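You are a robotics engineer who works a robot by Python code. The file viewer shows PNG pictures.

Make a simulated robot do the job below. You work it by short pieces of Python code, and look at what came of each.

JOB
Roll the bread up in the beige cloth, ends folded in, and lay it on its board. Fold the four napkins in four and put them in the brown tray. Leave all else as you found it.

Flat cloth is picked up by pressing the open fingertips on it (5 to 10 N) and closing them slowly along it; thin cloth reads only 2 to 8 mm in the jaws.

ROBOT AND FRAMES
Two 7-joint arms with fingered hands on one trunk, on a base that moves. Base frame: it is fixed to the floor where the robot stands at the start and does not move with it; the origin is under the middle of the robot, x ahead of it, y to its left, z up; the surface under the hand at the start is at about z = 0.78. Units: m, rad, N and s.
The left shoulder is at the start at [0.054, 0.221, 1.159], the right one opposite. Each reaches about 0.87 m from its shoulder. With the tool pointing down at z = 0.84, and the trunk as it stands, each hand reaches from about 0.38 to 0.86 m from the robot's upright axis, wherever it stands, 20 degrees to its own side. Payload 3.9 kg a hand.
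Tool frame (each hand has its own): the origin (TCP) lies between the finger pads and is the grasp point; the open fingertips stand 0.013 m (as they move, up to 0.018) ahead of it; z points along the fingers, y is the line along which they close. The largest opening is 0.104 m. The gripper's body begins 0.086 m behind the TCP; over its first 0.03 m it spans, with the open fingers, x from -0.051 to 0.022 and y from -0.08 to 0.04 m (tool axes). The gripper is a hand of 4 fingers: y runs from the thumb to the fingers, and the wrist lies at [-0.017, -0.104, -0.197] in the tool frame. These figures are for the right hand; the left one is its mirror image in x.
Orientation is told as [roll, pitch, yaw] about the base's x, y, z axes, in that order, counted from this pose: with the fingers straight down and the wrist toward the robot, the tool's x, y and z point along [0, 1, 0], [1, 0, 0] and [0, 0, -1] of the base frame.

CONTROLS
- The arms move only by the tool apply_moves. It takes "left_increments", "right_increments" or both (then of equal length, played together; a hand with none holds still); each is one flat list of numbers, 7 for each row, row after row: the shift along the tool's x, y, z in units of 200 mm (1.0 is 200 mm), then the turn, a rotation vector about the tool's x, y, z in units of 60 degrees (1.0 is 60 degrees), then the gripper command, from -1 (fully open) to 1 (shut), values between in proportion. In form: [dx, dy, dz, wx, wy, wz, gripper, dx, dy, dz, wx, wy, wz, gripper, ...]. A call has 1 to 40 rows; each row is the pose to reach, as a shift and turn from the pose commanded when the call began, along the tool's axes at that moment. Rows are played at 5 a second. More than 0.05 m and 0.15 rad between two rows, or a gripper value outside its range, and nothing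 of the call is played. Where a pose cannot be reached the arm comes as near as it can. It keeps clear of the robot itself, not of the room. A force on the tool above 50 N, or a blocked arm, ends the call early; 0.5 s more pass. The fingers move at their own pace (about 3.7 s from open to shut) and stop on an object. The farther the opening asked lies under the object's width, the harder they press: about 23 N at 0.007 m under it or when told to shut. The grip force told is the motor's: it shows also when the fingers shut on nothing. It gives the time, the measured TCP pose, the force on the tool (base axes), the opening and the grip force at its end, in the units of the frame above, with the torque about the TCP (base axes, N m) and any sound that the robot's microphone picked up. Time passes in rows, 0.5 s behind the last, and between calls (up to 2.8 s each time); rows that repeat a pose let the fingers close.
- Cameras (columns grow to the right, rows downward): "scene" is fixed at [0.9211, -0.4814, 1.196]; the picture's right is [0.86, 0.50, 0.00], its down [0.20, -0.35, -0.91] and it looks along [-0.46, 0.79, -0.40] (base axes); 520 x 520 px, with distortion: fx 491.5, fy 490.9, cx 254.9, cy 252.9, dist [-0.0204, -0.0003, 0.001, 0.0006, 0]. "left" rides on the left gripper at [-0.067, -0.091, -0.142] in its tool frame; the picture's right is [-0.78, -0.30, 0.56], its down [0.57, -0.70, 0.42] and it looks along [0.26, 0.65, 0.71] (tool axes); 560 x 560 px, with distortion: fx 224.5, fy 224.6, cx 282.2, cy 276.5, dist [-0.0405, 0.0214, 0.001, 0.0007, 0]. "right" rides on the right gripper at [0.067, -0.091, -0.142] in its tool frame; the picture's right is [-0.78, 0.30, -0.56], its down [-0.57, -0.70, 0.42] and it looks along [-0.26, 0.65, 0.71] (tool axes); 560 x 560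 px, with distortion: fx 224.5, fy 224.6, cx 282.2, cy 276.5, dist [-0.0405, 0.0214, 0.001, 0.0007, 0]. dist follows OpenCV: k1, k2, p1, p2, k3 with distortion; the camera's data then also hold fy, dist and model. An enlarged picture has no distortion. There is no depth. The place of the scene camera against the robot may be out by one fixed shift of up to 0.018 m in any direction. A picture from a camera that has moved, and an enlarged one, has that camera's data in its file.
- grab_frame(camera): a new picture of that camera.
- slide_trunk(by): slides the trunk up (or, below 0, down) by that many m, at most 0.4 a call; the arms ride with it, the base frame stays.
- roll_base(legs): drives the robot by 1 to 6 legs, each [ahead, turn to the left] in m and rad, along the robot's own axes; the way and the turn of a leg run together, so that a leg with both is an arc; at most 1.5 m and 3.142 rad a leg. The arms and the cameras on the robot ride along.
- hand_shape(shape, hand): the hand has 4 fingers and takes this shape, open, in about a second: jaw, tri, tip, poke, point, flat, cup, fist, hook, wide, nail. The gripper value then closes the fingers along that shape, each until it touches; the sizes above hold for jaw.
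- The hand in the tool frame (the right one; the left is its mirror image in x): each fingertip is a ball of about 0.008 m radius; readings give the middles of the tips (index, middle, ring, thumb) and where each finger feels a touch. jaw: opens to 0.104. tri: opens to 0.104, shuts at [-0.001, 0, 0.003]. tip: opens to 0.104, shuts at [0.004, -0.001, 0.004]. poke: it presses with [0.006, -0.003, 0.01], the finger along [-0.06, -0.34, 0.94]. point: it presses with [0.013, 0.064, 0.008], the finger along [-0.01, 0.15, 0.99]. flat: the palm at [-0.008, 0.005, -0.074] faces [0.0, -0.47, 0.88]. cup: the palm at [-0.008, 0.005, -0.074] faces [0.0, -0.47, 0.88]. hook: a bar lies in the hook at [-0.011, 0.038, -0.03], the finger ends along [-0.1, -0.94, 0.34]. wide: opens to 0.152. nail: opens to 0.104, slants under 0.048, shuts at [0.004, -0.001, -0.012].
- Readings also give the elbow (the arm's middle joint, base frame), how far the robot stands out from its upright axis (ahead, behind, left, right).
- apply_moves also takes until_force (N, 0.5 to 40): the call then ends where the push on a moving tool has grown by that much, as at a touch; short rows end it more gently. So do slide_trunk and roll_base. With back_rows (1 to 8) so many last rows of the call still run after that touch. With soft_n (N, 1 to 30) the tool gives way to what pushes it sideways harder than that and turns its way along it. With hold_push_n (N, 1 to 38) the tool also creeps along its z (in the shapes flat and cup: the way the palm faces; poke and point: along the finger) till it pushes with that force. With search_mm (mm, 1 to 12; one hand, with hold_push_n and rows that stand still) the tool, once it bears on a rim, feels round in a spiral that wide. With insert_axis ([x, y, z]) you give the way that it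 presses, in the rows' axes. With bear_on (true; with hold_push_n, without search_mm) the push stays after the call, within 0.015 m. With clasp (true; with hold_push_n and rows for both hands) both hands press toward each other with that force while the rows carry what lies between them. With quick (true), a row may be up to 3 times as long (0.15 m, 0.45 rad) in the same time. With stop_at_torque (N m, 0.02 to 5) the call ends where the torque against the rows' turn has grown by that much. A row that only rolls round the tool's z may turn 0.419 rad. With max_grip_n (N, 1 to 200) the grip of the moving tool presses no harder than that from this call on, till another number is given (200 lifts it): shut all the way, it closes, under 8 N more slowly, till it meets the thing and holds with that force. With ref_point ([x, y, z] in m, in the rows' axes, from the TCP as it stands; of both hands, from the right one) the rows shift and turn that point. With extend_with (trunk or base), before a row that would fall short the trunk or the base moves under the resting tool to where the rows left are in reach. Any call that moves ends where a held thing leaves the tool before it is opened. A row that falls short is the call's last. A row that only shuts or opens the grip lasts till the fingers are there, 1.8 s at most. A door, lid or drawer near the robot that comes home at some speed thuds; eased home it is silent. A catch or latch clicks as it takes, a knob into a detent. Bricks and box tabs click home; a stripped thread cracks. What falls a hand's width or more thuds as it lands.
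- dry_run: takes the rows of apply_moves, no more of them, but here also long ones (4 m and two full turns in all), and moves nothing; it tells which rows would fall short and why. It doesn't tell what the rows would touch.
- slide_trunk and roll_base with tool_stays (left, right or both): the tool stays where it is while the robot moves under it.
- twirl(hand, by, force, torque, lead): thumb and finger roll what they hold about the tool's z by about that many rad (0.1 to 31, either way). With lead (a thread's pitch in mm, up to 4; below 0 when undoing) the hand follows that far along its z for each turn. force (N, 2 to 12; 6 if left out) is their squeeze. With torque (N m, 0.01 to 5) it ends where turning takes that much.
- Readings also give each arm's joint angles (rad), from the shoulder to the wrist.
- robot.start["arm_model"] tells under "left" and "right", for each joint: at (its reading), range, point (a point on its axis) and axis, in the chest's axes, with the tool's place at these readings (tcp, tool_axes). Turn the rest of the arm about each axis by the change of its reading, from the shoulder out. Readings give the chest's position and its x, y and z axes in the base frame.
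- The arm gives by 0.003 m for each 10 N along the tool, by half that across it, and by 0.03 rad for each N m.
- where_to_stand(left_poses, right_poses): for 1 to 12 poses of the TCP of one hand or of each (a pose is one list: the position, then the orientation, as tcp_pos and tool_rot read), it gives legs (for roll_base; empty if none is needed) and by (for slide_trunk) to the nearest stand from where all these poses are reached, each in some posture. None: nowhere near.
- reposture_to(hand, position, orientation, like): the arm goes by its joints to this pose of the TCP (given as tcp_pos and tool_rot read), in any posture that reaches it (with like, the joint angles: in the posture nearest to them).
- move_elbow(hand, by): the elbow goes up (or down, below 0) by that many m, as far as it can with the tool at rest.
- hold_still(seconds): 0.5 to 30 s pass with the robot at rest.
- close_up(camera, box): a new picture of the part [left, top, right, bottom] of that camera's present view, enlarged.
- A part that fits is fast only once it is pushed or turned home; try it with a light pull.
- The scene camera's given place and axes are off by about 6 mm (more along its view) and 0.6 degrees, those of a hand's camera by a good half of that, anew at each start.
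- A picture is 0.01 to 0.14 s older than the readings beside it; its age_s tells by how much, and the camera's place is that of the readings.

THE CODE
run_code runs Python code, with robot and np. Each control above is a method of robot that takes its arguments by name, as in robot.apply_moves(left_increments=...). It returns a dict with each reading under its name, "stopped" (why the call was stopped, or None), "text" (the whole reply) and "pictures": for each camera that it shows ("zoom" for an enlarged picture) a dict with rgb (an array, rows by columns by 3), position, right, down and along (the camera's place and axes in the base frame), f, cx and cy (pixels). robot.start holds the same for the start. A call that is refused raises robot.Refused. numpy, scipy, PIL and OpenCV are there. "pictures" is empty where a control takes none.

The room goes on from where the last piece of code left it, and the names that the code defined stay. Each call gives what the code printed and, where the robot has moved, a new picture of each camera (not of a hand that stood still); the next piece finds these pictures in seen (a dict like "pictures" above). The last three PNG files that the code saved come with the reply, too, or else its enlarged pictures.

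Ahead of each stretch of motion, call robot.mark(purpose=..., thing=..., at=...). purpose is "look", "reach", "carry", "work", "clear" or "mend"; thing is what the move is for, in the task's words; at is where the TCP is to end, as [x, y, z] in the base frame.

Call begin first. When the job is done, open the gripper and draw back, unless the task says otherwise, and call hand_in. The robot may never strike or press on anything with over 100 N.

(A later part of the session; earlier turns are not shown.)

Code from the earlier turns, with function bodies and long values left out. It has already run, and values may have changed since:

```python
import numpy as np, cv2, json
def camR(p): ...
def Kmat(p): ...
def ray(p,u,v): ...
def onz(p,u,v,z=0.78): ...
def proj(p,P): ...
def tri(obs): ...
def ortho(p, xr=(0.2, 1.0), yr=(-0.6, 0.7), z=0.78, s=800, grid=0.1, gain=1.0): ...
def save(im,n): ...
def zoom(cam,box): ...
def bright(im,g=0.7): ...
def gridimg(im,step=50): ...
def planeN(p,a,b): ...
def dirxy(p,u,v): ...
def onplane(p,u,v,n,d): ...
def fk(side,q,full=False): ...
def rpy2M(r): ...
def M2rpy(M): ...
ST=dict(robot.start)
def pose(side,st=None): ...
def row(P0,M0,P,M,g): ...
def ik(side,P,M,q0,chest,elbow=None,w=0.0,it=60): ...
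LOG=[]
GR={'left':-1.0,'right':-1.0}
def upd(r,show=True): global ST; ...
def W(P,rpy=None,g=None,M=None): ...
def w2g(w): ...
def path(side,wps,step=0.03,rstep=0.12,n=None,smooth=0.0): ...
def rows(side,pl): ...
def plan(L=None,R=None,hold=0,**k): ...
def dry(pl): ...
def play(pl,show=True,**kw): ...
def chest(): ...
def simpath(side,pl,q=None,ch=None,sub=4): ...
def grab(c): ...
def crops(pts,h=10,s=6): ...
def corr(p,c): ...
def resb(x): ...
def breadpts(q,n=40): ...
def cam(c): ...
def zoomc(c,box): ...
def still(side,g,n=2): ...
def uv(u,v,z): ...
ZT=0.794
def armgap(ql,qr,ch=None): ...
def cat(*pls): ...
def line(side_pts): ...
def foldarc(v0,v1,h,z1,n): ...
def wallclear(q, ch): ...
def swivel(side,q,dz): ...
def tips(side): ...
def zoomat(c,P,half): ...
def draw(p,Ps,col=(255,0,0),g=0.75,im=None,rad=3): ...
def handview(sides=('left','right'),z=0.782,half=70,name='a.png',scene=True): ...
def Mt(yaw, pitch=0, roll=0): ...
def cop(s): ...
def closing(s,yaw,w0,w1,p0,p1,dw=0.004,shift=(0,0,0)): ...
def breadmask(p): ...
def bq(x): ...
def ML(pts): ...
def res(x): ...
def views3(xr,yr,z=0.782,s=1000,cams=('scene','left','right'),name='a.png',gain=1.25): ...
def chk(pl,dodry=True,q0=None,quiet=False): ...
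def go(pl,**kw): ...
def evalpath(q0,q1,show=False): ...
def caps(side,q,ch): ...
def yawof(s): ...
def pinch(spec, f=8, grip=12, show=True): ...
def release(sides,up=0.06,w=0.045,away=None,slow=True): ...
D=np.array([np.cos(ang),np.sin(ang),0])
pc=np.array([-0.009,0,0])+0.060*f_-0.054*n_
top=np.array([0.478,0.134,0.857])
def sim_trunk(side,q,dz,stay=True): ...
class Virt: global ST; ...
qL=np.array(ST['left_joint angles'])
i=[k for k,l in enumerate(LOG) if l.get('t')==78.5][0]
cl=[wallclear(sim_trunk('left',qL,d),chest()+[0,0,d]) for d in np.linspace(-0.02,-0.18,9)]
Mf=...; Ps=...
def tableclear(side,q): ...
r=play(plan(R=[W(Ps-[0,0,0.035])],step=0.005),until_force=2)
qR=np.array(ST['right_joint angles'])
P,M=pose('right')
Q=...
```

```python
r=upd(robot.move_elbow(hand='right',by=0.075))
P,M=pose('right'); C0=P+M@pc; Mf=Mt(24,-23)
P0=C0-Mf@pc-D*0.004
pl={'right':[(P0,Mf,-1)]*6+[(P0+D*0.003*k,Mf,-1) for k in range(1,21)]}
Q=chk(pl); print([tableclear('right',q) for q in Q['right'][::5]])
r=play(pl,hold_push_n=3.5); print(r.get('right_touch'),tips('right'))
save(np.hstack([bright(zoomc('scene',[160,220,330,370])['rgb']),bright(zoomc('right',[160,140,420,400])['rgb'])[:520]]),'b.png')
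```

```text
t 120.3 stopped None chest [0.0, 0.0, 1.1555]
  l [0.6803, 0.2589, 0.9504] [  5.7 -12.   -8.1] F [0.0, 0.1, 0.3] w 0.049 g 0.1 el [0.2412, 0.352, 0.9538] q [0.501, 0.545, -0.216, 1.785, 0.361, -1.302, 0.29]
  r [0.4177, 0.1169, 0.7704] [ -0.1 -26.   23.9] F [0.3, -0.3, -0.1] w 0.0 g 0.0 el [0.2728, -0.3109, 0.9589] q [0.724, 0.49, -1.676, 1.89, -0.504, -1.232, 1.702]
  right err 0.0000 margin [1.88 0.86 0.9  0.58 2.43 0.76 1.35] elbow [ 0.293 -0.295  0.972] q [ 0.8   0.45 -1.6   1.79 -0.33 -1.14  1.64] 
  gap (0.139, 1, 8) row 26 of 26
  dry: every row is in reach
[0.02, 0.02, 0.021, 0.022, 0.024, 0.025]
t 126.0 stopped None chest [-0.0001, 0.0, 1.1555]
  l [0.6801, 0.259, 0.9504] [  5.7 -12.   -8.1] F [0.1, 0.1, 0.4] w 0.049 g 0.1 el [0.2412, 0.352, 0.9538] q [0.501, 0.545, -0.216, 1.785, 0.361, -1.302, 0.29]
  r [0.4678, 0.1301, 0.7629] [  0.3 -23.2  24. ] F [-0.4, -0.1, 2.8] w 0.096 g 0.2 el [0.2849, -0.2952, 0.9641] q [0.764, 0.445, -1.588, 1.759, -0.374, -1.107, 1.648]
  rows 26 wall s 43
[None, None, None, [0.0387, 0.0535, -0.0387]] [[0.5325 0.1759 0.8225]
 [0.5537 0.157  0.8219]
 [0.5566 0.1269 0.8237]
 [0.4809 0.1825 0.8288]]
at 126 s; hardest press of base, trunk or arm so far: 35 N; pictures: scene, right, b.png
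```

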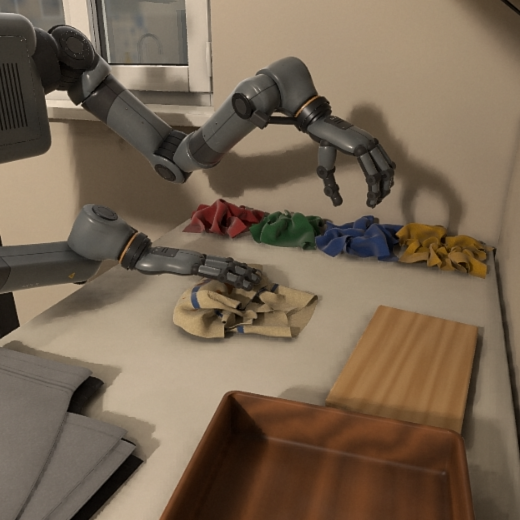

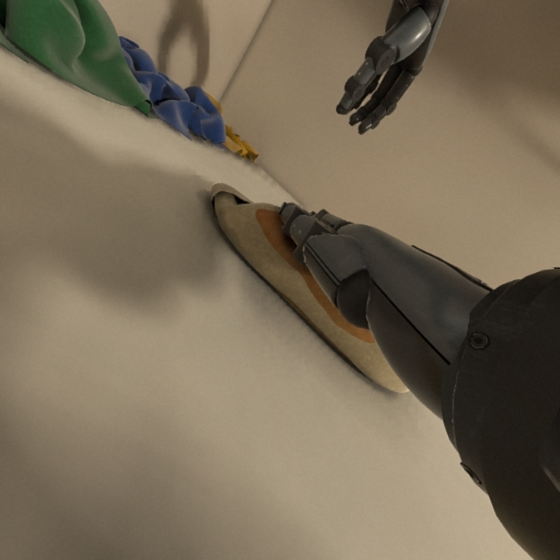

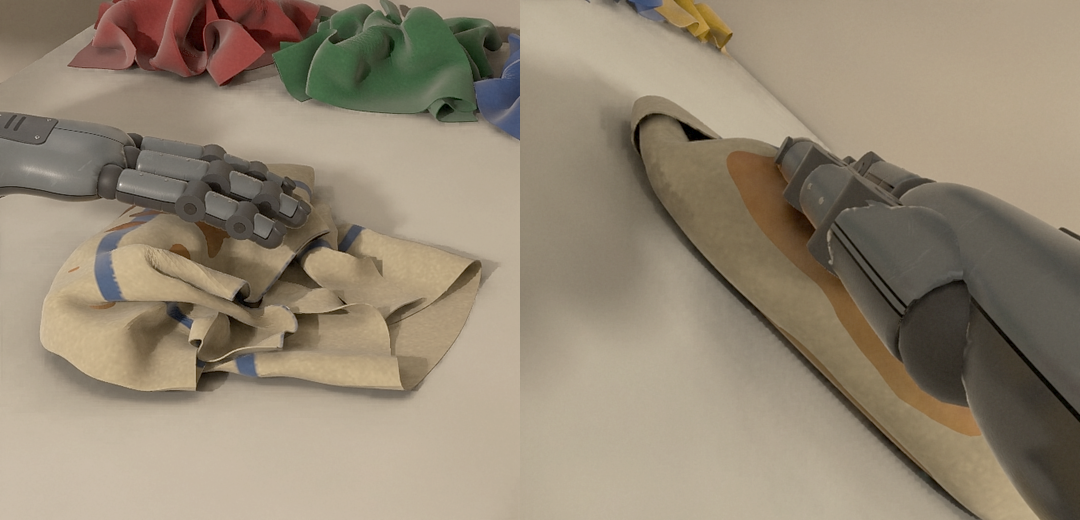

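```python
robot.mark(purpose='reach',thing='beige cloth, far edge',at=[0.62,0.12,ZT])
P,M=pose('right')
pl=plan(R=[W(P+[0,0,0.03],M=Mt(24,-22)),W([0.50,0.08,0.87],M=Mt(35,-14)),W([0.54,0.03,0.905],M=Mt(50,-8))],step=0.025,smooth=1)
r=go(pl)
r=upd(robot.hand_shape(shape='jaw',hand='right')); GR['right']=-1.0
views3((0.40,0.72),(-0.02,0.30),z=0.785,s=1500,cams=('scene','right','left'))
save(np.hstack([bright(zoomc('scene',[160,230,330,370])['rgb']),bright(zoomat('right',[0.53,0.15,0.80],130)['rgb'])[:520]]),'b.png')
```

```text
t 128.3 stopped None chest [0.0003, 0.0, 1.156]
  l [0.6804, 0.2589, 0.9501] [  5.7 -12.   -8.1] F [0.0, 0.2, 0.3] w 0.049 g 0.0 el [0.2412, 0.352, 0.9538] q [0.499, 0.543, -0.216, 1.785, 0.361, -1.3, 0.29]
  r [0.5404, 0.0304, 0.9034] [ 0.1 -7.8 50.1] F [0.4, -0.1, 0.1] w 0.096 g 0.1 el [0.3209, -0.3929, 1.144] q [1.243, 0.979, -1.454, 2.07, 0.808, -0.674, 0.813]
  rows 9 wall s 9
t 129.2 stopped None chest [0.0005, 0.0001, 1.1563]
  l [0.6805, 0.2589, 0.9502] [  5.7 -12.   -8.1] F [0.0, 0.2, 0.3] w 0.049 g 0.0 el [0.2412, 0.352, 0.9538] q [0.499, 0.545, -0.216, 1.785, 0.361, -1.3, 0.29]
  r [0.5408, 0.0302, 0.9031] [ 0.1 -7.8 50. ] F [0.3, -0.1, 0.1] w 0.1 g 0.2 el [0.3209, -0.3929, 1.144] q [1.241, 0.977, -1.454, 2.068, 0.805, -0.675, 0.815]
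at 129 s; hardest press of base, trunk or arm so far: 35 N; pictures: scene, right, a.png, b.png
```

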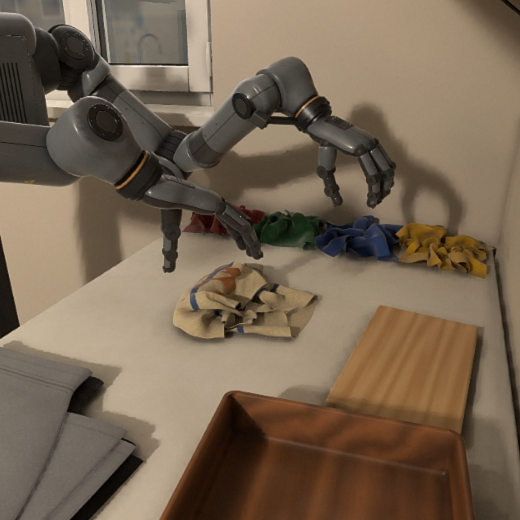

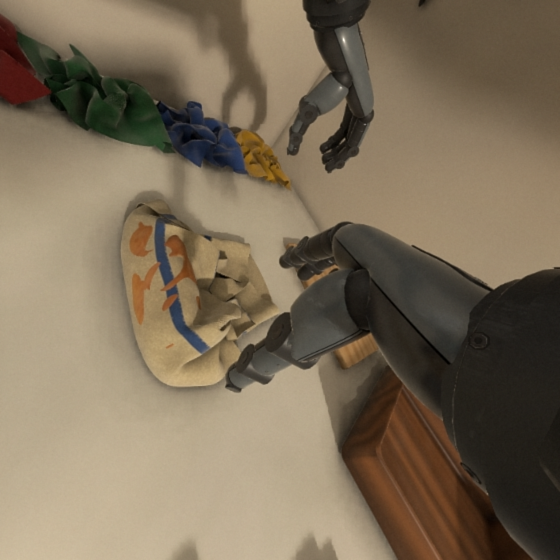

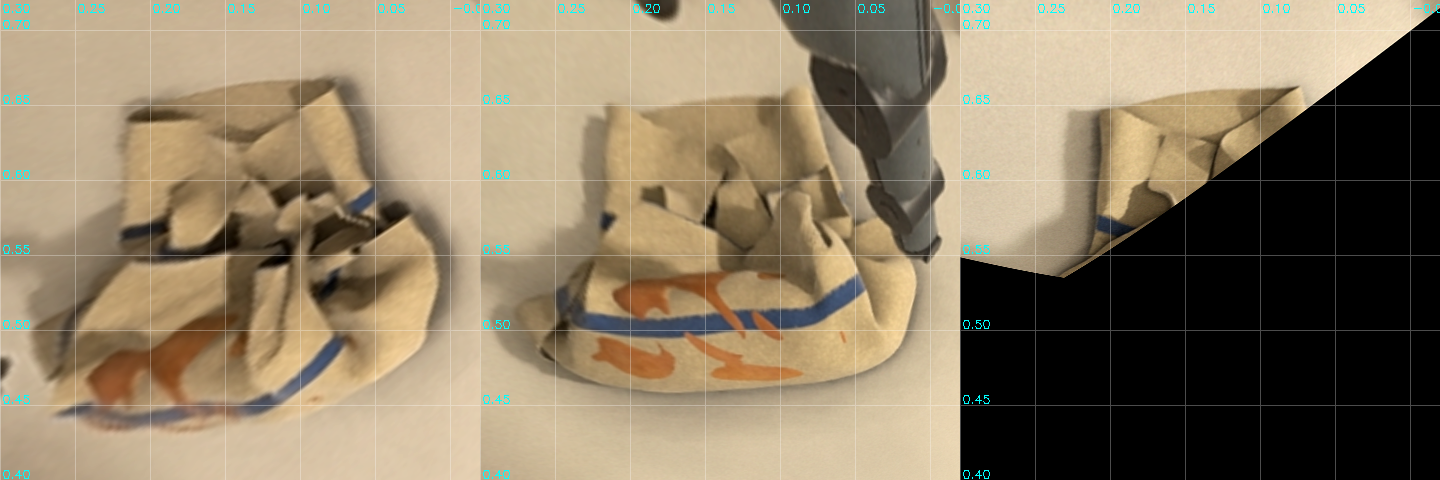

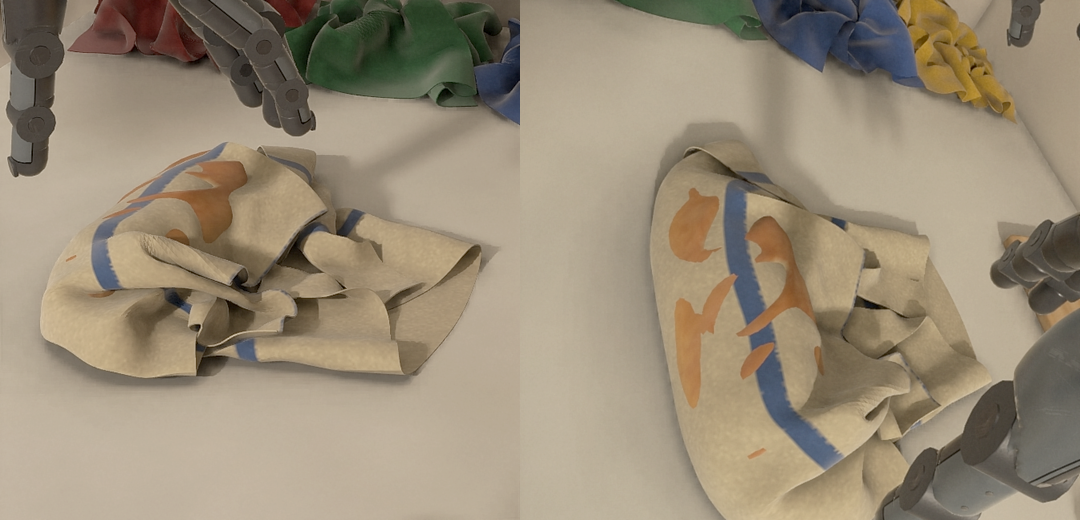

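```python
qL=np.array(ST['left_joint angles']); qR=np.array(ST['right_joint angles'])
def tailplan(y0,y1):
    pl=plan(L=[W([0.66,0.18,0.88],M=Mt(y0*0.7,-3)),W([0.645,0.14,0.84],M=Mt(y0,-0.7)),W([0.645,0.14,0.803])],R=[W([0.46,-0.14,0.93],M=Mt(25,-8))],step=0.025,smooth=2)
    wp=[(0.64,0.815),(0.615,0.86),(0.575,0.895),(0.525,0.908),(0.48,0.895),(0.45,0.868),(0.437,0.838),(0.437,0.812)]
    f={'left':[(np.array([x,0.138,z]),Mt(y0+(y1-y0)*k/7,-2,0),1) for k,(x,z) in enumerate(wp)],'right':[pl['right'][-1]]*8}
    return pl,f
for dz,sw in ((0,0),(0,-0.04),(0.1,0),(0.1,-0.04),(0.17,-0.03)):
    ql=sim_trunk('left',qL,dz); qr=sim_trunk('right',qR,dz); ql=swivel('left',ql,sw) if sw else ql
    with Virt(dz,ql,qr):
        print(dz,sw,fk('left',ql,True)[2][3]+chest()); pl,f=tailplan(-75,-55); Q=chk(cat(pl,f),False); print(min(tableclear('left',q) for q in Q['left']))
```

```text
0 0 [0.2408 0.3524 0.9543]
  left err 0.0000 margin [1.09 0.88 2.17 0.17 1.65 0.49 2.11] elbow [0.08  0.384 0.914] q [-0.06  0.62 -0.34  2.31  0.79 -1.29 -0.28] wall,sill [0.044 0.016]
  right err 0.0793 margin [1.75 0.92 1.12 0.02 2.1  1.22 1.75] elbow [ 0.166 -0.498  1.2  ] q [ 0.95  1.65 -1.34  2.49  0.48 -0.76  1.25] 
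  gap (0.143, 8, 5) row 1 of 20
0.025
0 -0.04 [0.2526 0.245  0.9256]
  left err 0.0000 margin [1.04 0.46 2.4  0.21 2.01 0.13 1.97] elbow [0.065 0.236 0.866] q [-0.11  0.06 -0.17  2.27  0.52 -1.63 -0.64] wall,sill [0.192 0.146]
  right err 0.0793 margin [1.75 0.92 1.12 0.02 2.1  1.22 1.75] elbow [ 0.166 -0.498  1.2  ] q [ 0.95  1.65 -1.34  2.49  0.48 -0.76  1.25] 
  gap (0.143, 8, 5) row 1 of 20
0.036
0.1 0 [0.2087 0.3427 1.0275]
  left err 0.0000 margin [1.06 0.82 2.04 0.34 1.58 0.76 1.91] elbow [0.069 0.388 1.017] q [-0.09  0.65 -0.49  2.09  0.74 -1.01 -0.36] wall,sill [ 0.031 -0.024]
  right err 0.0000 margin [1.78 1.15 1.08 0.13 2.36 1.27 1.69] elbow [ 0.178 -0.494  1.22 ] q [ 0.62  1.42 -1.31  2.38  0.12 -0.74  1.31] 
  gap (0.143, 8, 5) row 1 of 20
0.125
0.1 -0.04 [0.2141 0.2395 1.0014]
  left err 0.0000 margin [0.95 0.51 2.35 0.39 1.94 0.39 1.81] elbow [0.039 0.25  0.969] q [-0.2   0.11 -0.22  2.06  0.54 -1.34 -0.75] wall,sill [0.169 0.115]
  right err 0.0000 margin [1.78 1.15 1.08 0.13 2.36 1.27 1.69] elbow [ 0.178 -0.494  1.22 ] q [ 0.62  1.42 -1.31  2.38  0.12 -0.74  1.31] 
  gap (0.143, 8, 5) row 1 of 20
0.128
0.17 -0.03 [0.1977 0.2375 1.0633]
  left err 0.0000 margin [0.95 0.51 2.33 0.37 1.76 0.56 1.53] elbow [0.038 0.251 1.039] q [-0.2   0.12 -0.23  1.86  0.57 -1.16 -0.85] wall,sill [0.162 0.108]
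  right err 0.0000 margin [1.58 1.19 1.08 0.32 2.5  1.32 1.72] elbow [ 0.167 -0.481  1.23 ] q [ 0.43  1.25 -1.25  2.19 -0.04 -0.69  1.28] 
  gap (0.143, 8, 5) row 1 of 20
0.128
at 129 s; hardest press of base, trunk or arm so far: 35 N; pictures: none, as the robot has not moved
```

```python
robot.mark(purpose='reach',thing='beige cloth, far edge',at=[0.645,0.14,ZT])
r=upd(robot.move_elbow(hand='left',by=-0.024))
g55=w2g(0.056)
pl=plan(L=[W([0.66,0.18,0.88],M=Mt(-55,-3),g=g55),W([0.646,0.141,0.84],M=Mt(-78,-0.7)),W([0.646,0.141,0.808])],R=[W([0.52,-0.10,0.93],M=Mt(30,-10)),W([0.52,-0.17,0.94],M=Mt(20,-10))],step=0.025,smooth=2)
wp=[(0.64,0.815),(0.615,0.86),(0.575,0.895),(0.525,0.908),(0.48,0.897),(0.45,0.875),(0.435,0.85),(0.432,0.832)]
f={'left':[(np.array([x,0.138,z]),Mt(-78+10*k/7,-2,15*k/7),1) for k,(x,z) in enumerate(wp)],'right':[pl['right'][-1]]*8}
print(Mt(-68,-2,15)[:,2])
Q=chk(cat(pl,f),False); print(min(tableclear('left',q) for q in Q['left']))
r=go(pl); handview(('left',))
```

```text
t 130.0 stopped None chest [0.0005, -0.0003, 1.1562]
  l [0.6804, 0.2584, 0.9501] [  5.6 -11.9  -8.1] F [0.0, 0.3, 1.0] w 0.049 g 0.0 el [0.2459, 0.2979, 0.932] q [0.504, 0.325, -0.068, 1.761, 0.225, -1.365, 0.108]
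  r [0.5409, 0.0299, 0.903] [ 0.1 -7.8 49.9] F [0.4, -0.3, 0.1] w 0.1026 g 0.1 el [0.3209, -0.3929, 1.144] q [1.241, 0.977, -1.454, 2.068, 0.805, -0.675, 0.817]
[ 0.2526  0.0657 -0.9653]
  left err 0.0000 margin [1.   0.74 2.26 0.1  1.8  0.32 2.  ] elbow [0.051 0.328 0.886] q [-0.15  0.4  -0.3   2.41  0.61 -1.41 -0.69] wall,sill [0.1   0.079]
  right err 0.0000 margin [1.75 0.96 1.13 0.09 2.1  1.26 1.77] elbow [ 0.179 -0.495  1.197] q [ 0.99  1.6  -1.32  2.42  0.55 -0.73  1.24] 
  gap (0.146, 8, 5) row 1 of 20
0.051
t 132.8 stopped None chest [0.0001, 0.0, 1.1572]
  l [0.6456, 0.1418, 0.8079] [  0.   -0.6 -78.1] F [0.1, 0.0, 0.2] w 0.0541 g 0.1 el [0.292, 0.2889, 0.9699] q [0.698, 0.349, -0.225, 1.241, 1.061, -1.492, -1.007]
  r [0.5201, -0.1703, 0.9409] [  0.1 -10.1  20.2] F [0.3, -0.2, 0.2] w 0.1026 g 0.1 el [0.1782, -0.4951, 1.196] q [0.969, 1.6, -1.292, 2.423, 0.557, -0.728, 1.225]
  rows 12 wall s 3
at 133 s; hardest press of base, trunk or arm so far: 35 N; pictures: scene, right, left, a.png
```

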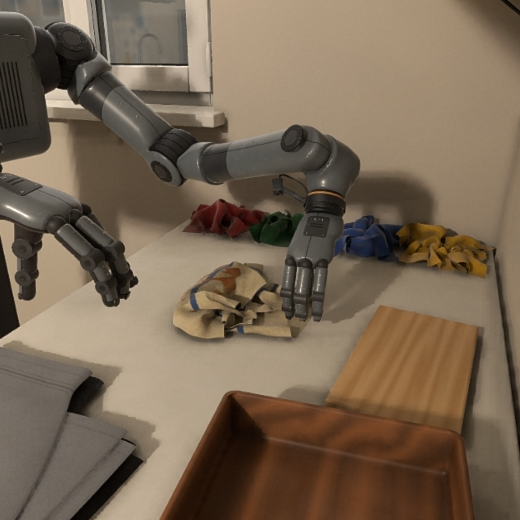

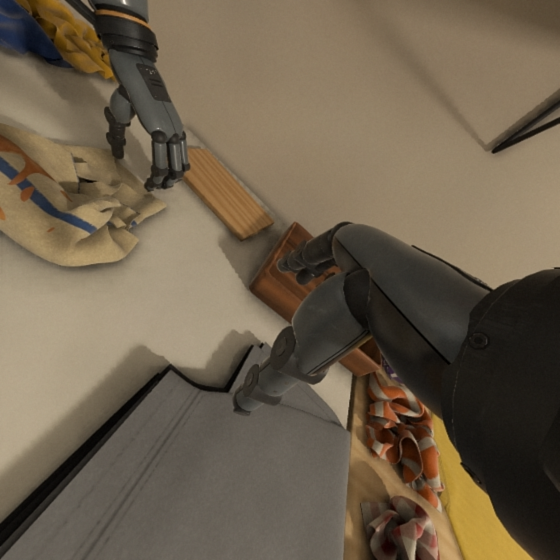

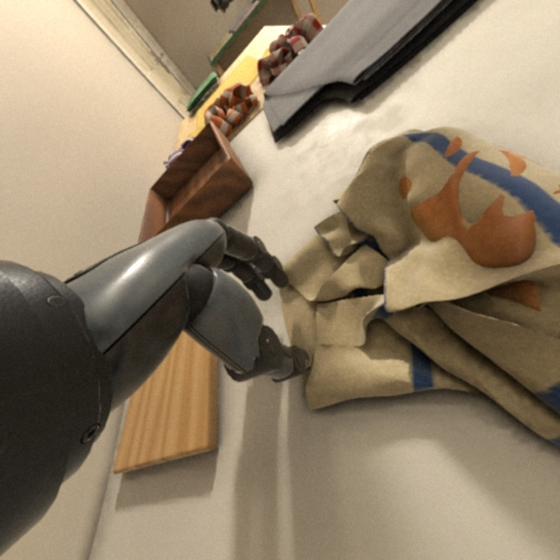

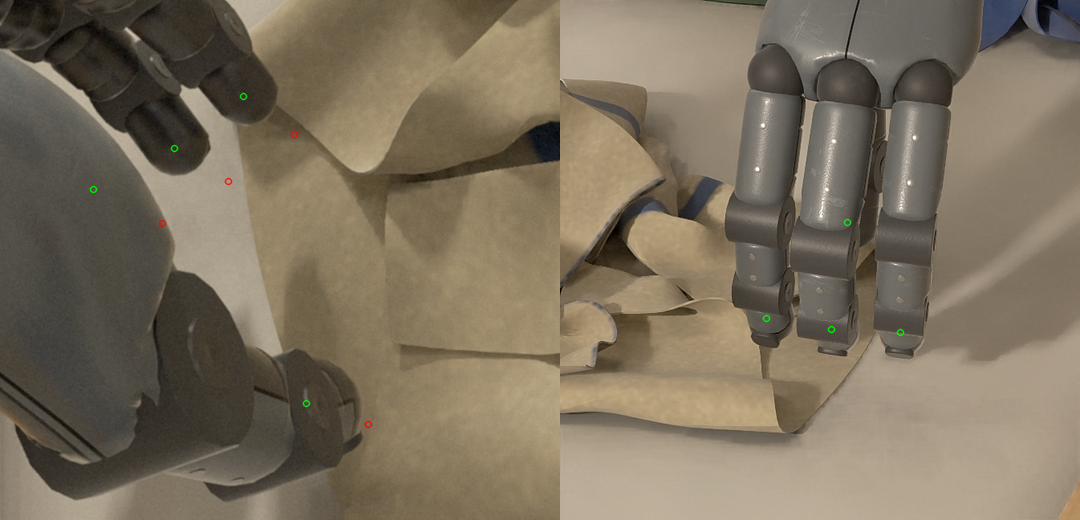

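```python
robot.mark(purpose='work',thing='beige cloth, wound round the bread',at=[0.432,0.138,0.832])
r=pinch({'left':dict(off=(-0.008,0),glide=0,z=0.796,p=(-0.6,-1.4,-2.3),n=14,yaw=-80)},f=9)
handview(('left',))
```

```text
t 137.5 stopped None chest [-0.0013, -0.0006, 1.1574]
  l [0.6385, 0.14, 0.7904] [  0.4  -2.5 -80.3] F [0.2, -0.4, 10.4] w 0.0072 g 11.2 el [0.286, 0.2889, 0.9642] q [0.67, 0.344, -0.222, 1.223, 1.091, -1.471, -1.08]
  r [0.5193, -0.17, 0.941] [  0.1 -10.2  20.2] F [0.2, -0.1, 0.0] w 0.1026 g 0.1 el [0.1779, -0.495, 1.195] q [0.969, 1.597, -1.292, 2.421, 0.555, -0.73, 1.225]
  rows 21 wall s 35
left cop [-0.0108  0.0089] [[-0.0079, 0.0102, 0.0037], [0.0112, 0.0101, 0.0028], [0.0302, 0.006, 0.0001], [-0.0009, -0.0065, 0.0009]]
at 137 s; hardest press of base, trunk or arm so far: 35 N; pictures: scene, left, a.png
```

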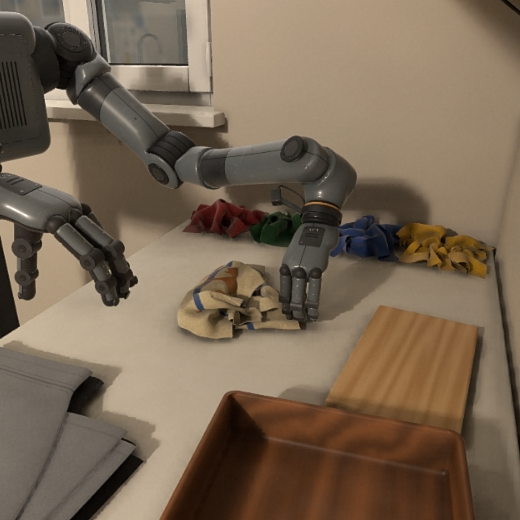

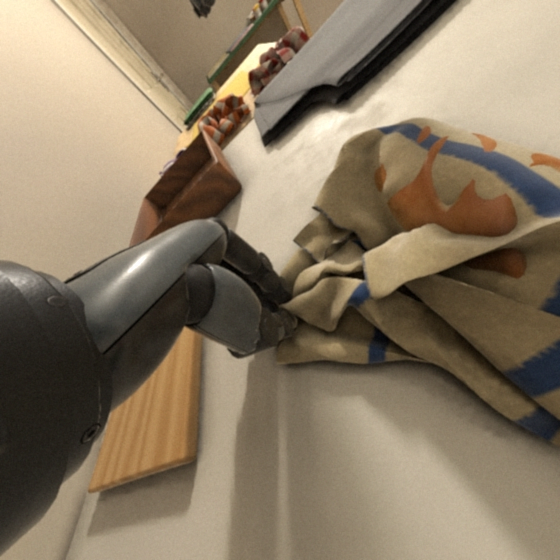

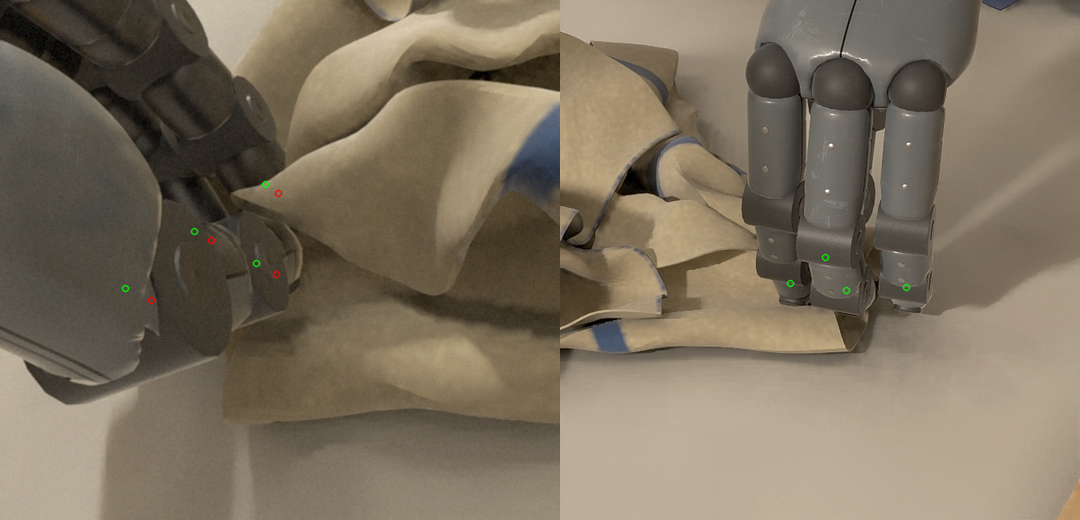

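```python
wp=[(0.637,0.815),(0.613,0.858),(0.573,0.892),(0.525,0.903),(0.485,0.893),(0.457,0.873),(0.443,0.853)]
pl=plan(L=[W([x,0.138,z],M=Mt(-80+10*k/6,-2,14*k/6)) for k,(x,z) in enumerate(wp)],step=0.017,smooth=1)
r=go(pl,max_grip_n=16)
handview(('left',),half=140)
```

```text
t 141.4 stopped None chest [0.0001, -0.0002, 1.1561]
  l [0.4427, 0.1388, 0.8487] [ 13.6  -1.6 -69.8] F [0.4, 0.4, 0.6] w 0.0029 g 15.9 el [0.0779, 0.337, 0.8889] q [-0.068, 0.431, -0.267, 2.389, 0.705, -1.47, -0.665]
  r [0.5201, -0.1694, 0.9406] [  0.1 -10.1  20.2] F [0.1, -0.1, -0.1] w 0.1026 g 0.1 el [0.1779, -0.495, 1.195] q [0.972, 1.599, -1.292, 2.423, 0.56, -0.731, 1.223]
  rows 17 wall s 49
at 141 s; hardest press of base, trunk or arm so far: 35 N; pictures: scene, left, a.png
```

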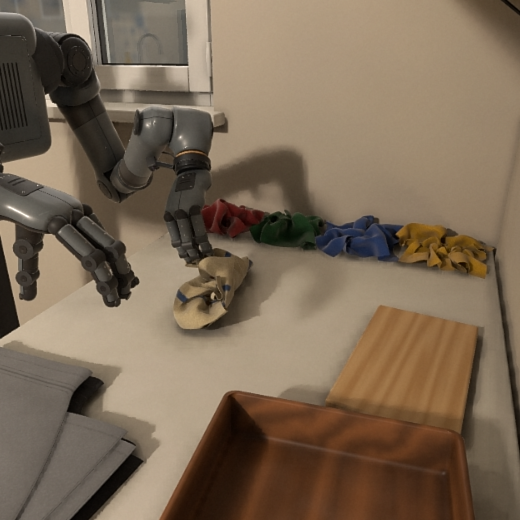

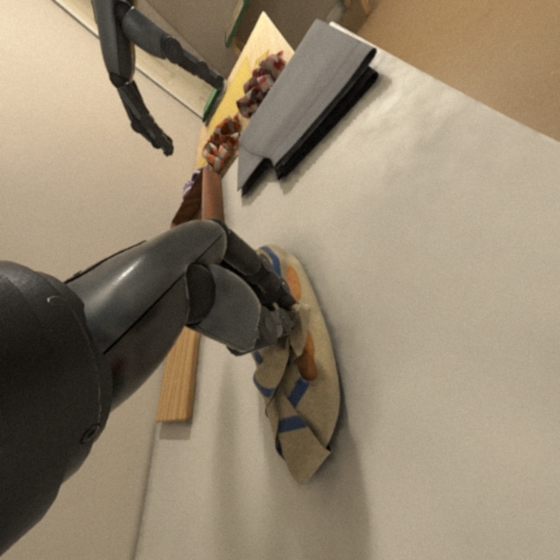

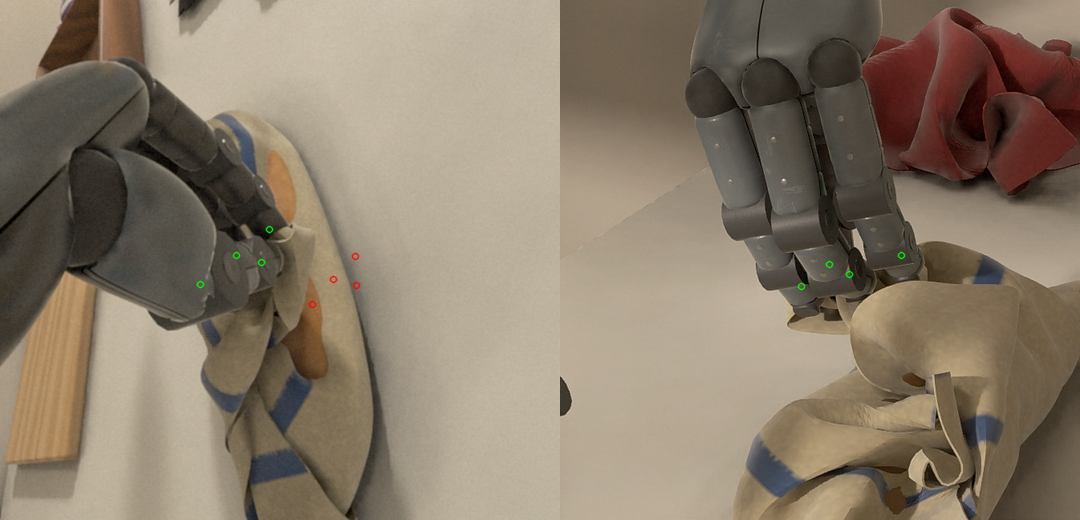

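```python
a=zoomc('scene',[160,225,280,345]); b=cam('right'); c=zoomc('left',[200,230,420,500])
G=[(x,0.135,0.782) for x in np.arange(0.42,0.545,0.02)]+[(x,0.04,0.782) for x in np.arange(0.42,0.545,0.02)]
save(np.hstack([draw(a,G),draw(b,G)[:520],draw(c,G)[:520]]),'a.png')
```

```text
at 141 s; hardest press of base, trunk or arm so far: 35 N; pictures: a.png
```

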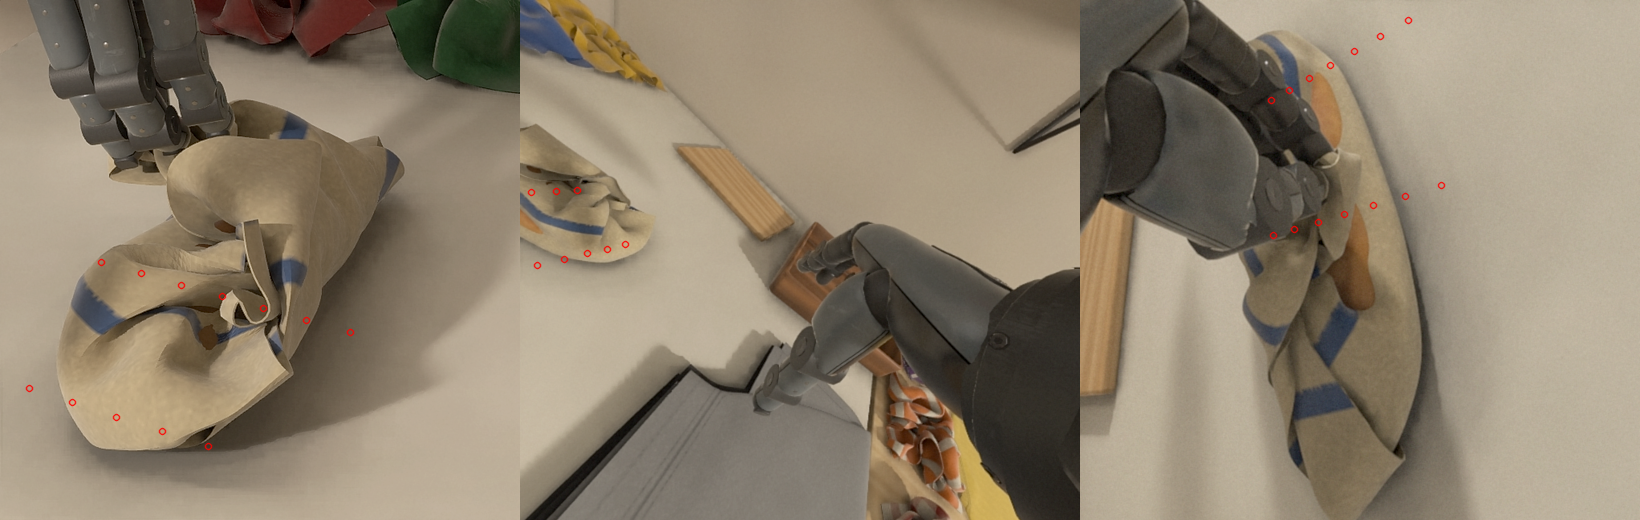

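```python
wp=[(0.432,0.843),(0.422,0.830),(0.416,0.818)]
pl=plan(L=[W([x,0.138,z],M=Mt(-70,-2,15+3*k)) for k,(x,z) in enumerate(wp)],step=0.007,smooth=1)
Q=chk(pl); print(min(tableclear('left',q) for q in Q['left'])); r=go(pl)
a=zoomc('scene',[145,225,265,345]); b=cam('right'); c=zoomc('left',[200,230,420,500])
save(np.hstack([draw(a,G),draw(c,G)[:520]]),'a.png')
```

```text
left err 0.0000 margin [0.88 0.83 2.2  0.06 2.18 0.56 2.23] elbow [0.014 0.336 0.894] q [-0.27  0.45 -0.36  2.46  0.51 -1.26 -0.77] wall,sill [0.088 0.067]
  gap (0.247, 5, 6) row 1 of 6
  dry: every row is in reach
0.092
t 143.2 stopped None chest [-0.0001, -0.0001, 1.1556]
  l [0.4161, 0.1374, 0.8182] [ 21.3  -2.  -70.1] F [0.4, 0.4, 2.6] w 0.003 g 16.0 el [0.0129, 0.3351, 0.893] q [-0.276, 0.438, -0.365, 2.457, 0.504, -1.265, -0.775]
  r [0.52, -0.1696, 0.9406] [  0.1 -10.1  20.2] F [0.3, 0.1, 0.0] w 0.1026 g 0.0 el [0.1779, -0.495, 1.1942] q [0.974, 1.599, -1.29, 2.423, 0.564, -0.731, 1.223]
  rows 6 wall s 18
at 144 s; hardest press of base, trunk or arm so far: 35 N; pictures: scene, left, a.png
```

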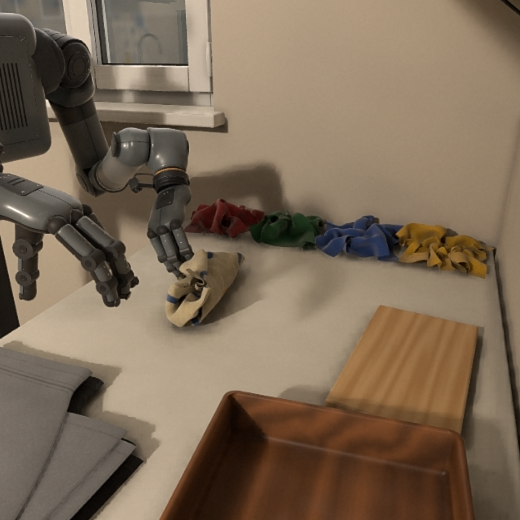

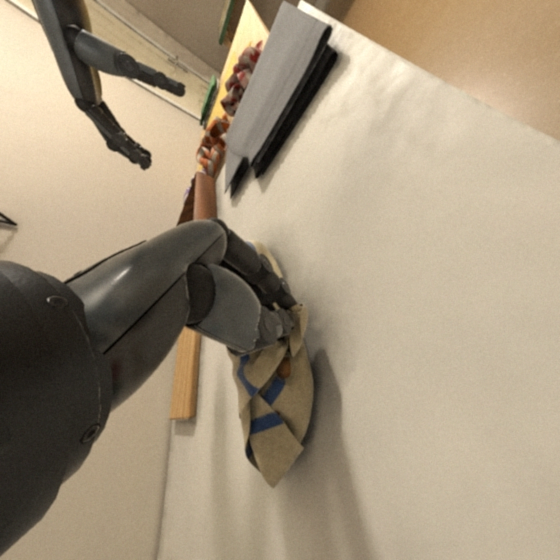

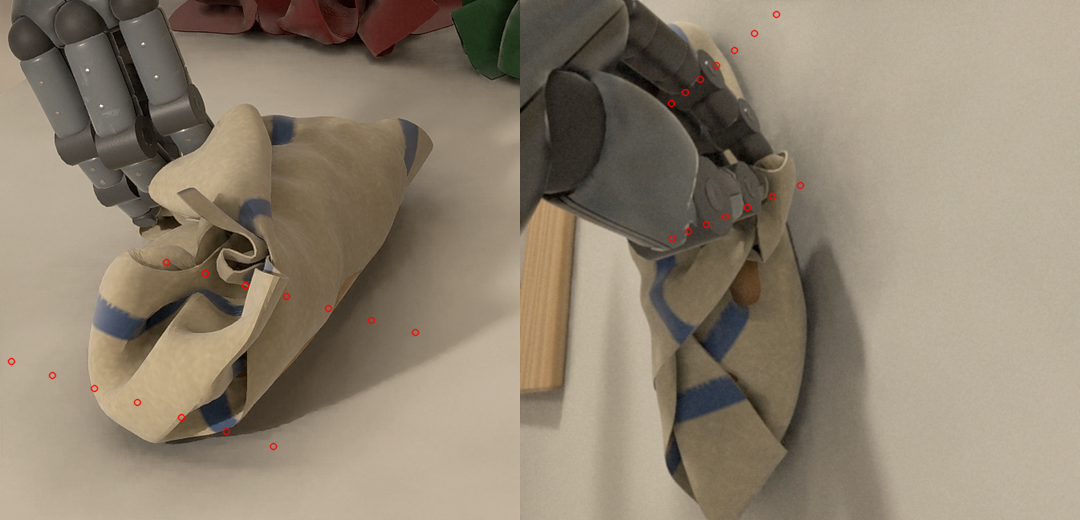

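```python
pl=plan(L=[W([0.428,0.138,0.83],M=Mt(-70,-2,19)),W([0.442,0.138,0.838],M=Mt(-70,-2,17))],step=0.007)
r=go(pl)
robot.mark(purpose='clear',thing='beige cloth, far edge',at=[0.45,0.15,0.90])
P,M=pose('left')
pl={'left':[(P,M,w2g(0.012)),(P+[-0.001,0,0.001],M,w2g(0.022)),(P+[-0.003,0,0.003],M,w2g(0.032)),(P+[-0.006,0,0.008],M,w2g(0.038)),(P+[-0.008,0,0.02],Mt(-67,-2,13),w2g(0.04)),(P+[-0.002,0.002,0.04],Mt(-61,-3,10),w2g(0.045)),(P+[0.012,0.004,0.058],Mt(-54,-4,7),w2g(0.055)),(P+[0.03,0.006,0.07],Mt(-47,-5,4),w2g(0.07)),(P+[0.045,0.006,0.078],Mt(-40,-5,2),w2g(0.08))]}
r=go(pl)
a=zoomc('scene',[160,225,280,345]); c=zoomat('left',[0.48,0.135,0.80],130)
save(np.hstack([draw(a,G),draw(c,G)[:520]]),'a.png')
```

```text
t 145.8 stopped None chest [0.0003, -0.0, 1.1556]
  l [0.4425, 0.138, 0.8374] [ 16.9  -2.2 -70. ] F [-0.3, 0.4, 0.5] w 0.003 g 16.0 el [0.061, 0.3361, 0.8881] q [-0.12, 0.431, -0.297, 2.396, 0.641, -1.391, -0.71]
  r [0.5203, -0.1695, 0.9404] [  0.1 -10.1  20.2] F [0.3, 0.0, -0.1] w 0.1026 g 0.2 el [0.1779, -0.495, 1.1942] q [0.974, 1.599, -1.29, 2.424, 0.564, -0.731, 1.223]
  rows 5 wall s 14
t 148.7 stopped None chest [0.0003, -0.0002, 1.1558]
  l [0.4876, 0.1445, 0.9158] [  1.8  -4.9 -39.5] F [-0.1, 0.4, 0.4] w 0.0784 g 0.0 el [0.1367, 0.296, 0.8819] q [0.122, 0.281, -0.19, 2.351, 0.522, -1.639, -0.138]
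  r [0.5203, -0.1697, 0.9404] [  0.1 -10.1  20.2] F [0.2, -0.5, -0.2] w 0.1026 g 0.2 el [0.1779, -0.495, 1.1942] q [0.972, 1.599, -1.29, 2.423, 0.562, -0.731, 1.223]
  rows 9 wall s 22
at 149 s; hardest press of base, trunk or arm so far: 35 N; pictures: scene, left, a.png
```

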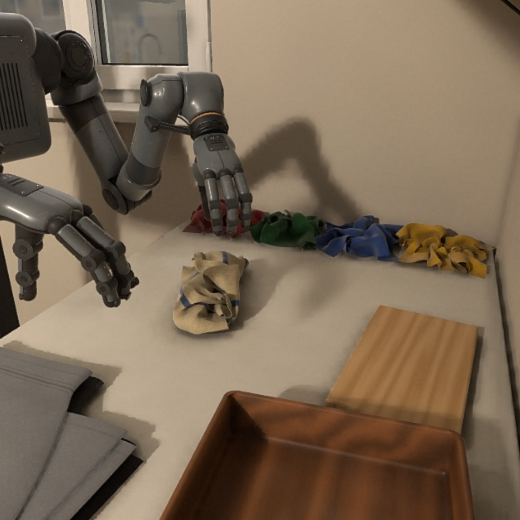

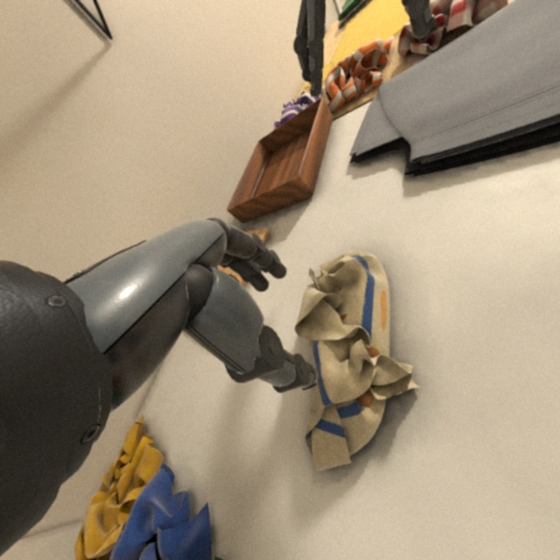

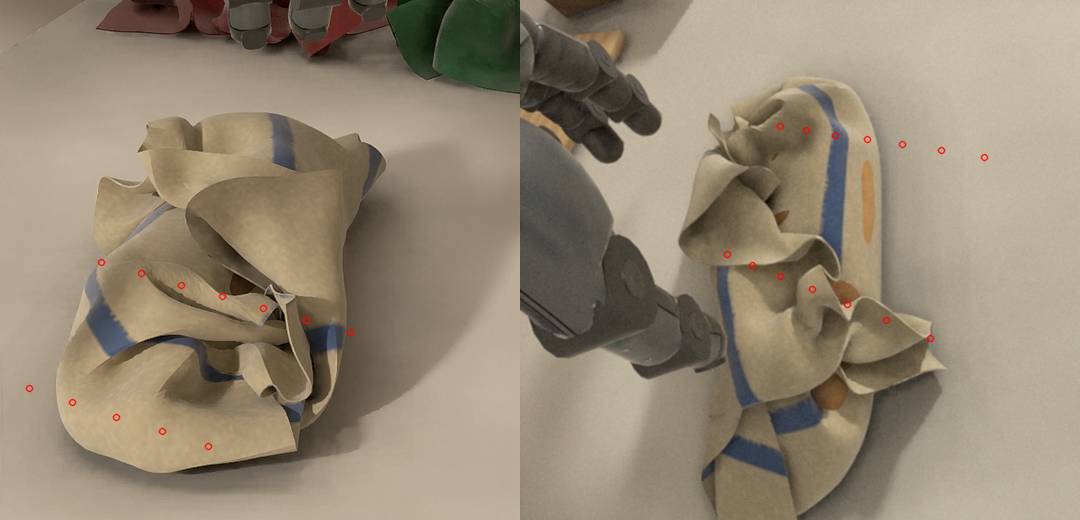

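```python
views3((0.38,0.60),(0.0,0.28),z=0.797,s=2200,cams=('scene','left'))
qL=np.array(ST['left_joint angles'])
for tz in (0,-0.04,-0.085):
  for pit in (-3,-7):
    q,e,p_=ik('left',[0.822,0.095,0.808],Mt(3,pit),[1.1,0.1,-0.5,0.6,0.2,-0.8,0.6],chest()+[0,0,tz],it=100); print(tz,pit,round(e,4),q)
```

```text
0 -3 0.0116 [ 1.3726  0.1003 -1.9184  0.2652  1.6158 -0.5885  0.7588]
0 -7 0.0 [ 1.2324  0.0865 -1.0537  0.2799  0.6662 -0.6325  0.7793]
-0.04 -3 0.0 [ 1.3059  0.1016 -0.9469  0.2894  0.7248 -0.7716  0.6514]
-0.04 -7 0.0 [ 1.1311  0.0904 -0.499   0.5119  0.1967 -0.8342  0.6586]
-0.085 -3 0.0 [ 1.2366  0.1022 -0.4641  0.4838  0.2976 -0.9616  0.5731]
-0.085 -7 0.0 [ 1.1277  0.1296 -0.4624  0.659   0.2018 -0.9672  0.6301]
at 149 s; hardest press of base, trunk or arm so far: 35 N; pictures: a.png
```

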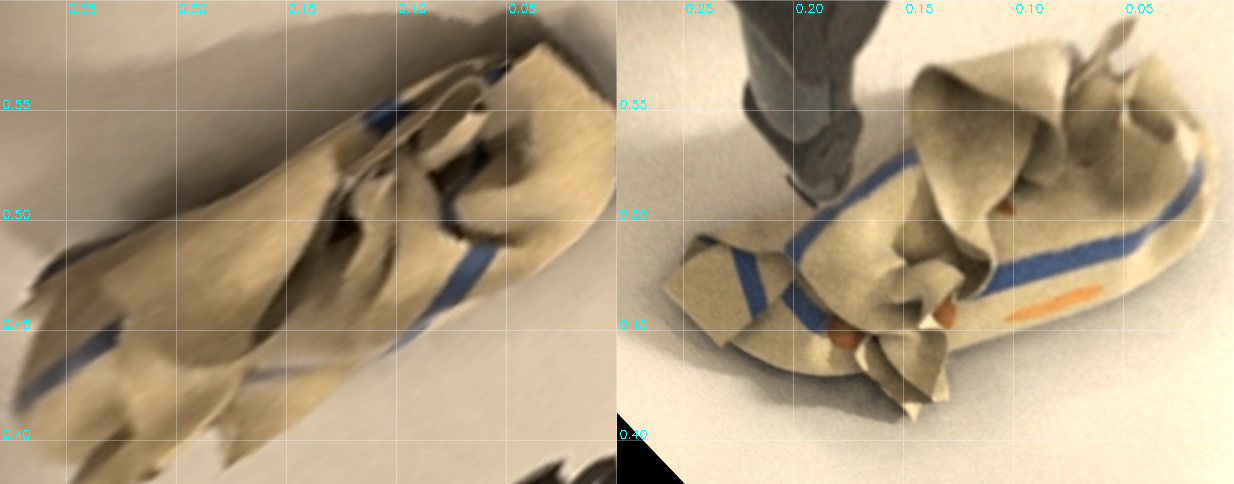

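```python
robot.mark(purpose='reach',thing='wrapped bread',at=[0.483,0.127,0.797])
pl=plan(L=[W([0.484,0.128,0.895],M=Mt(10,-3),g=-1),W([0.483,0.127,0.87],M=Mt(16,-2)),W([0.483,0.127,0.835])],step=0.02,rstep=0.11,smooth=1)
Q=chk(pl); print(min(tableclear('left',q) for q in Q['left'])); r=go(pl)
handview(('left',),half=130)
```

```text
left err 0.0000 margin [1.14 0.49 2.   0.15 2.45 0.3  2.25] elbow [0.093 0.237 0.866] q [-0.01  0.11 -0.56  2.13 -0.41 -1.59  0.75] wall,sill [0.148 0.119]
  gap (0.142, 8, 8) row 9 of 11
  dry: every row is in reach
0.049
t 151.4 stopped None chest [0.0003, -0.0003, 1.1562]
  l [0.4831, 0.1276, 0.8331] [ 0.3 -2.3 15.9] F [-0.1, 0.1, 0.2] w 0.0937 g 0.0 el [0.1038, 0.268, 0.871] q [0.03, 0.216, -0.606, 2.142, -0.347, -1.609, 0.85]
  r [0.5202, -0.1696, 0.9404] [  0.1 -10.1  20.2] F [0.3, 0.0, -0.1] w 0.1026 g 0.0 el [0.1781, -0.4951, 1.195] q [0.972, 1.597, -1.292, 2.423, 0.56, -0.731, 1.223]
  rows 11 wall s 5
at 152 s; hardest press of base, trunk or arm so far: 35 N; pictures: scene, left, a.png
```

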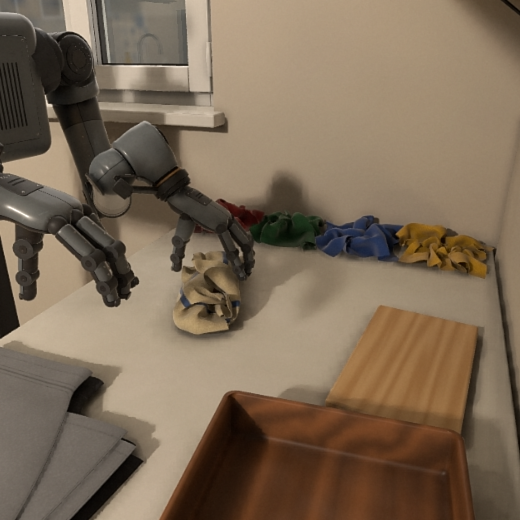

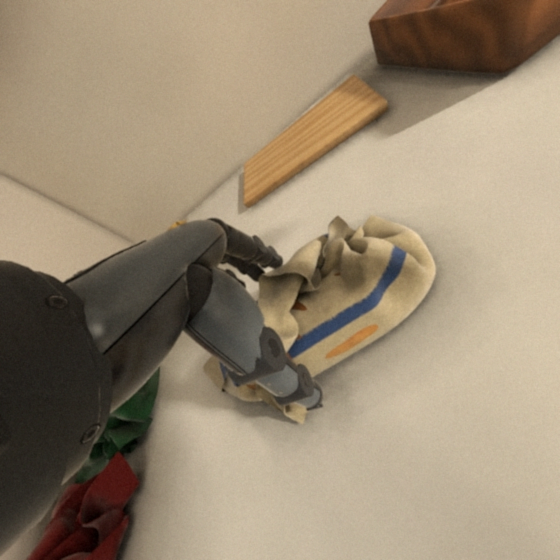

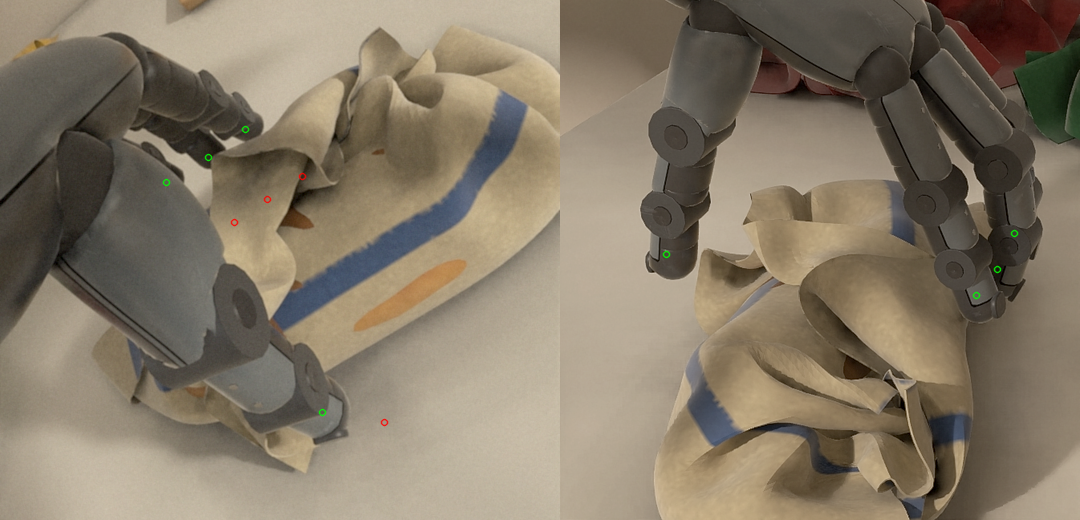

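```python
pl=plan(L=[W([0.487,0.129,0.82]),W([0.485,0.128,0.7965])],step=0.008)
r=go(pl,until_force=4)
r=play({'left':still('left',0.6,4)},max_grip_n=8.5); print(ST['left_fingertips'],r.get('left_touch'))
handview(('left',),half=130)
```

```text
t 156.4 stopped None chest [0.0001, -0.0001, 1.1562]
  l [0.4846, 0.1278, 0.7975] [ 0.2 -2.3 15.8] F [-0.1, 0.3, 0.2] w 0.0937 g 0.1 el [0.09, 0.2729, 0.8708] q [-0.016, 0.232, -0.618, 2.073, -0.363, -1.501, 0.888]
  r [0.5201, -0.1695, 0.9405] [  0.1 -10.1  20.2] F [0.3, 0.0, -0.1] w 0.1026 g 0.1 el [0.1781, -0.4951, 1.195] q [0.972, 1.599, -1.292, 2.423, 0.56, -0.73, 1.223]
  rows 5 wall s 13
t 158.5 stopped None chest [0.0003, -0.0001, 1.1562]
  l [0.4847, 0.1281, 0.7973] [ 0.3 -2.3 15.8] F [-0.1, 0.1, 0.3] w 0.0642 g 8.9 el [0.09, 0.2729, 0.8708] q [-0.016, 0.232, -0.618, 2.072, -0.363, -1.499, 0.888]
  r [0.5202, -0.1695, 0.9404] [  0.1 -10.1  20.2] F [0.3, -0.1, -0.2] w 0.1026 g 0.1 el [0.1781, -0.4951, 1.195] q [0.972, 1.599, -1.292, 2.423, 0.56, -0.731, 1.223]
  rows 4 wall s 22
[[-0.0105, 0.039, 0.0046], [0.0118, 0.0387, 0.0034], [0.0326, 0.0357, 0.0017], [-0.0001, -0.0414, 0.0022]] [None, None, None, [0.0, -0.0358, 0.0014]]
at 159 s; hardest press of base, trunk or arm so far: 35 N; pictures: scene, left, a.png
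```

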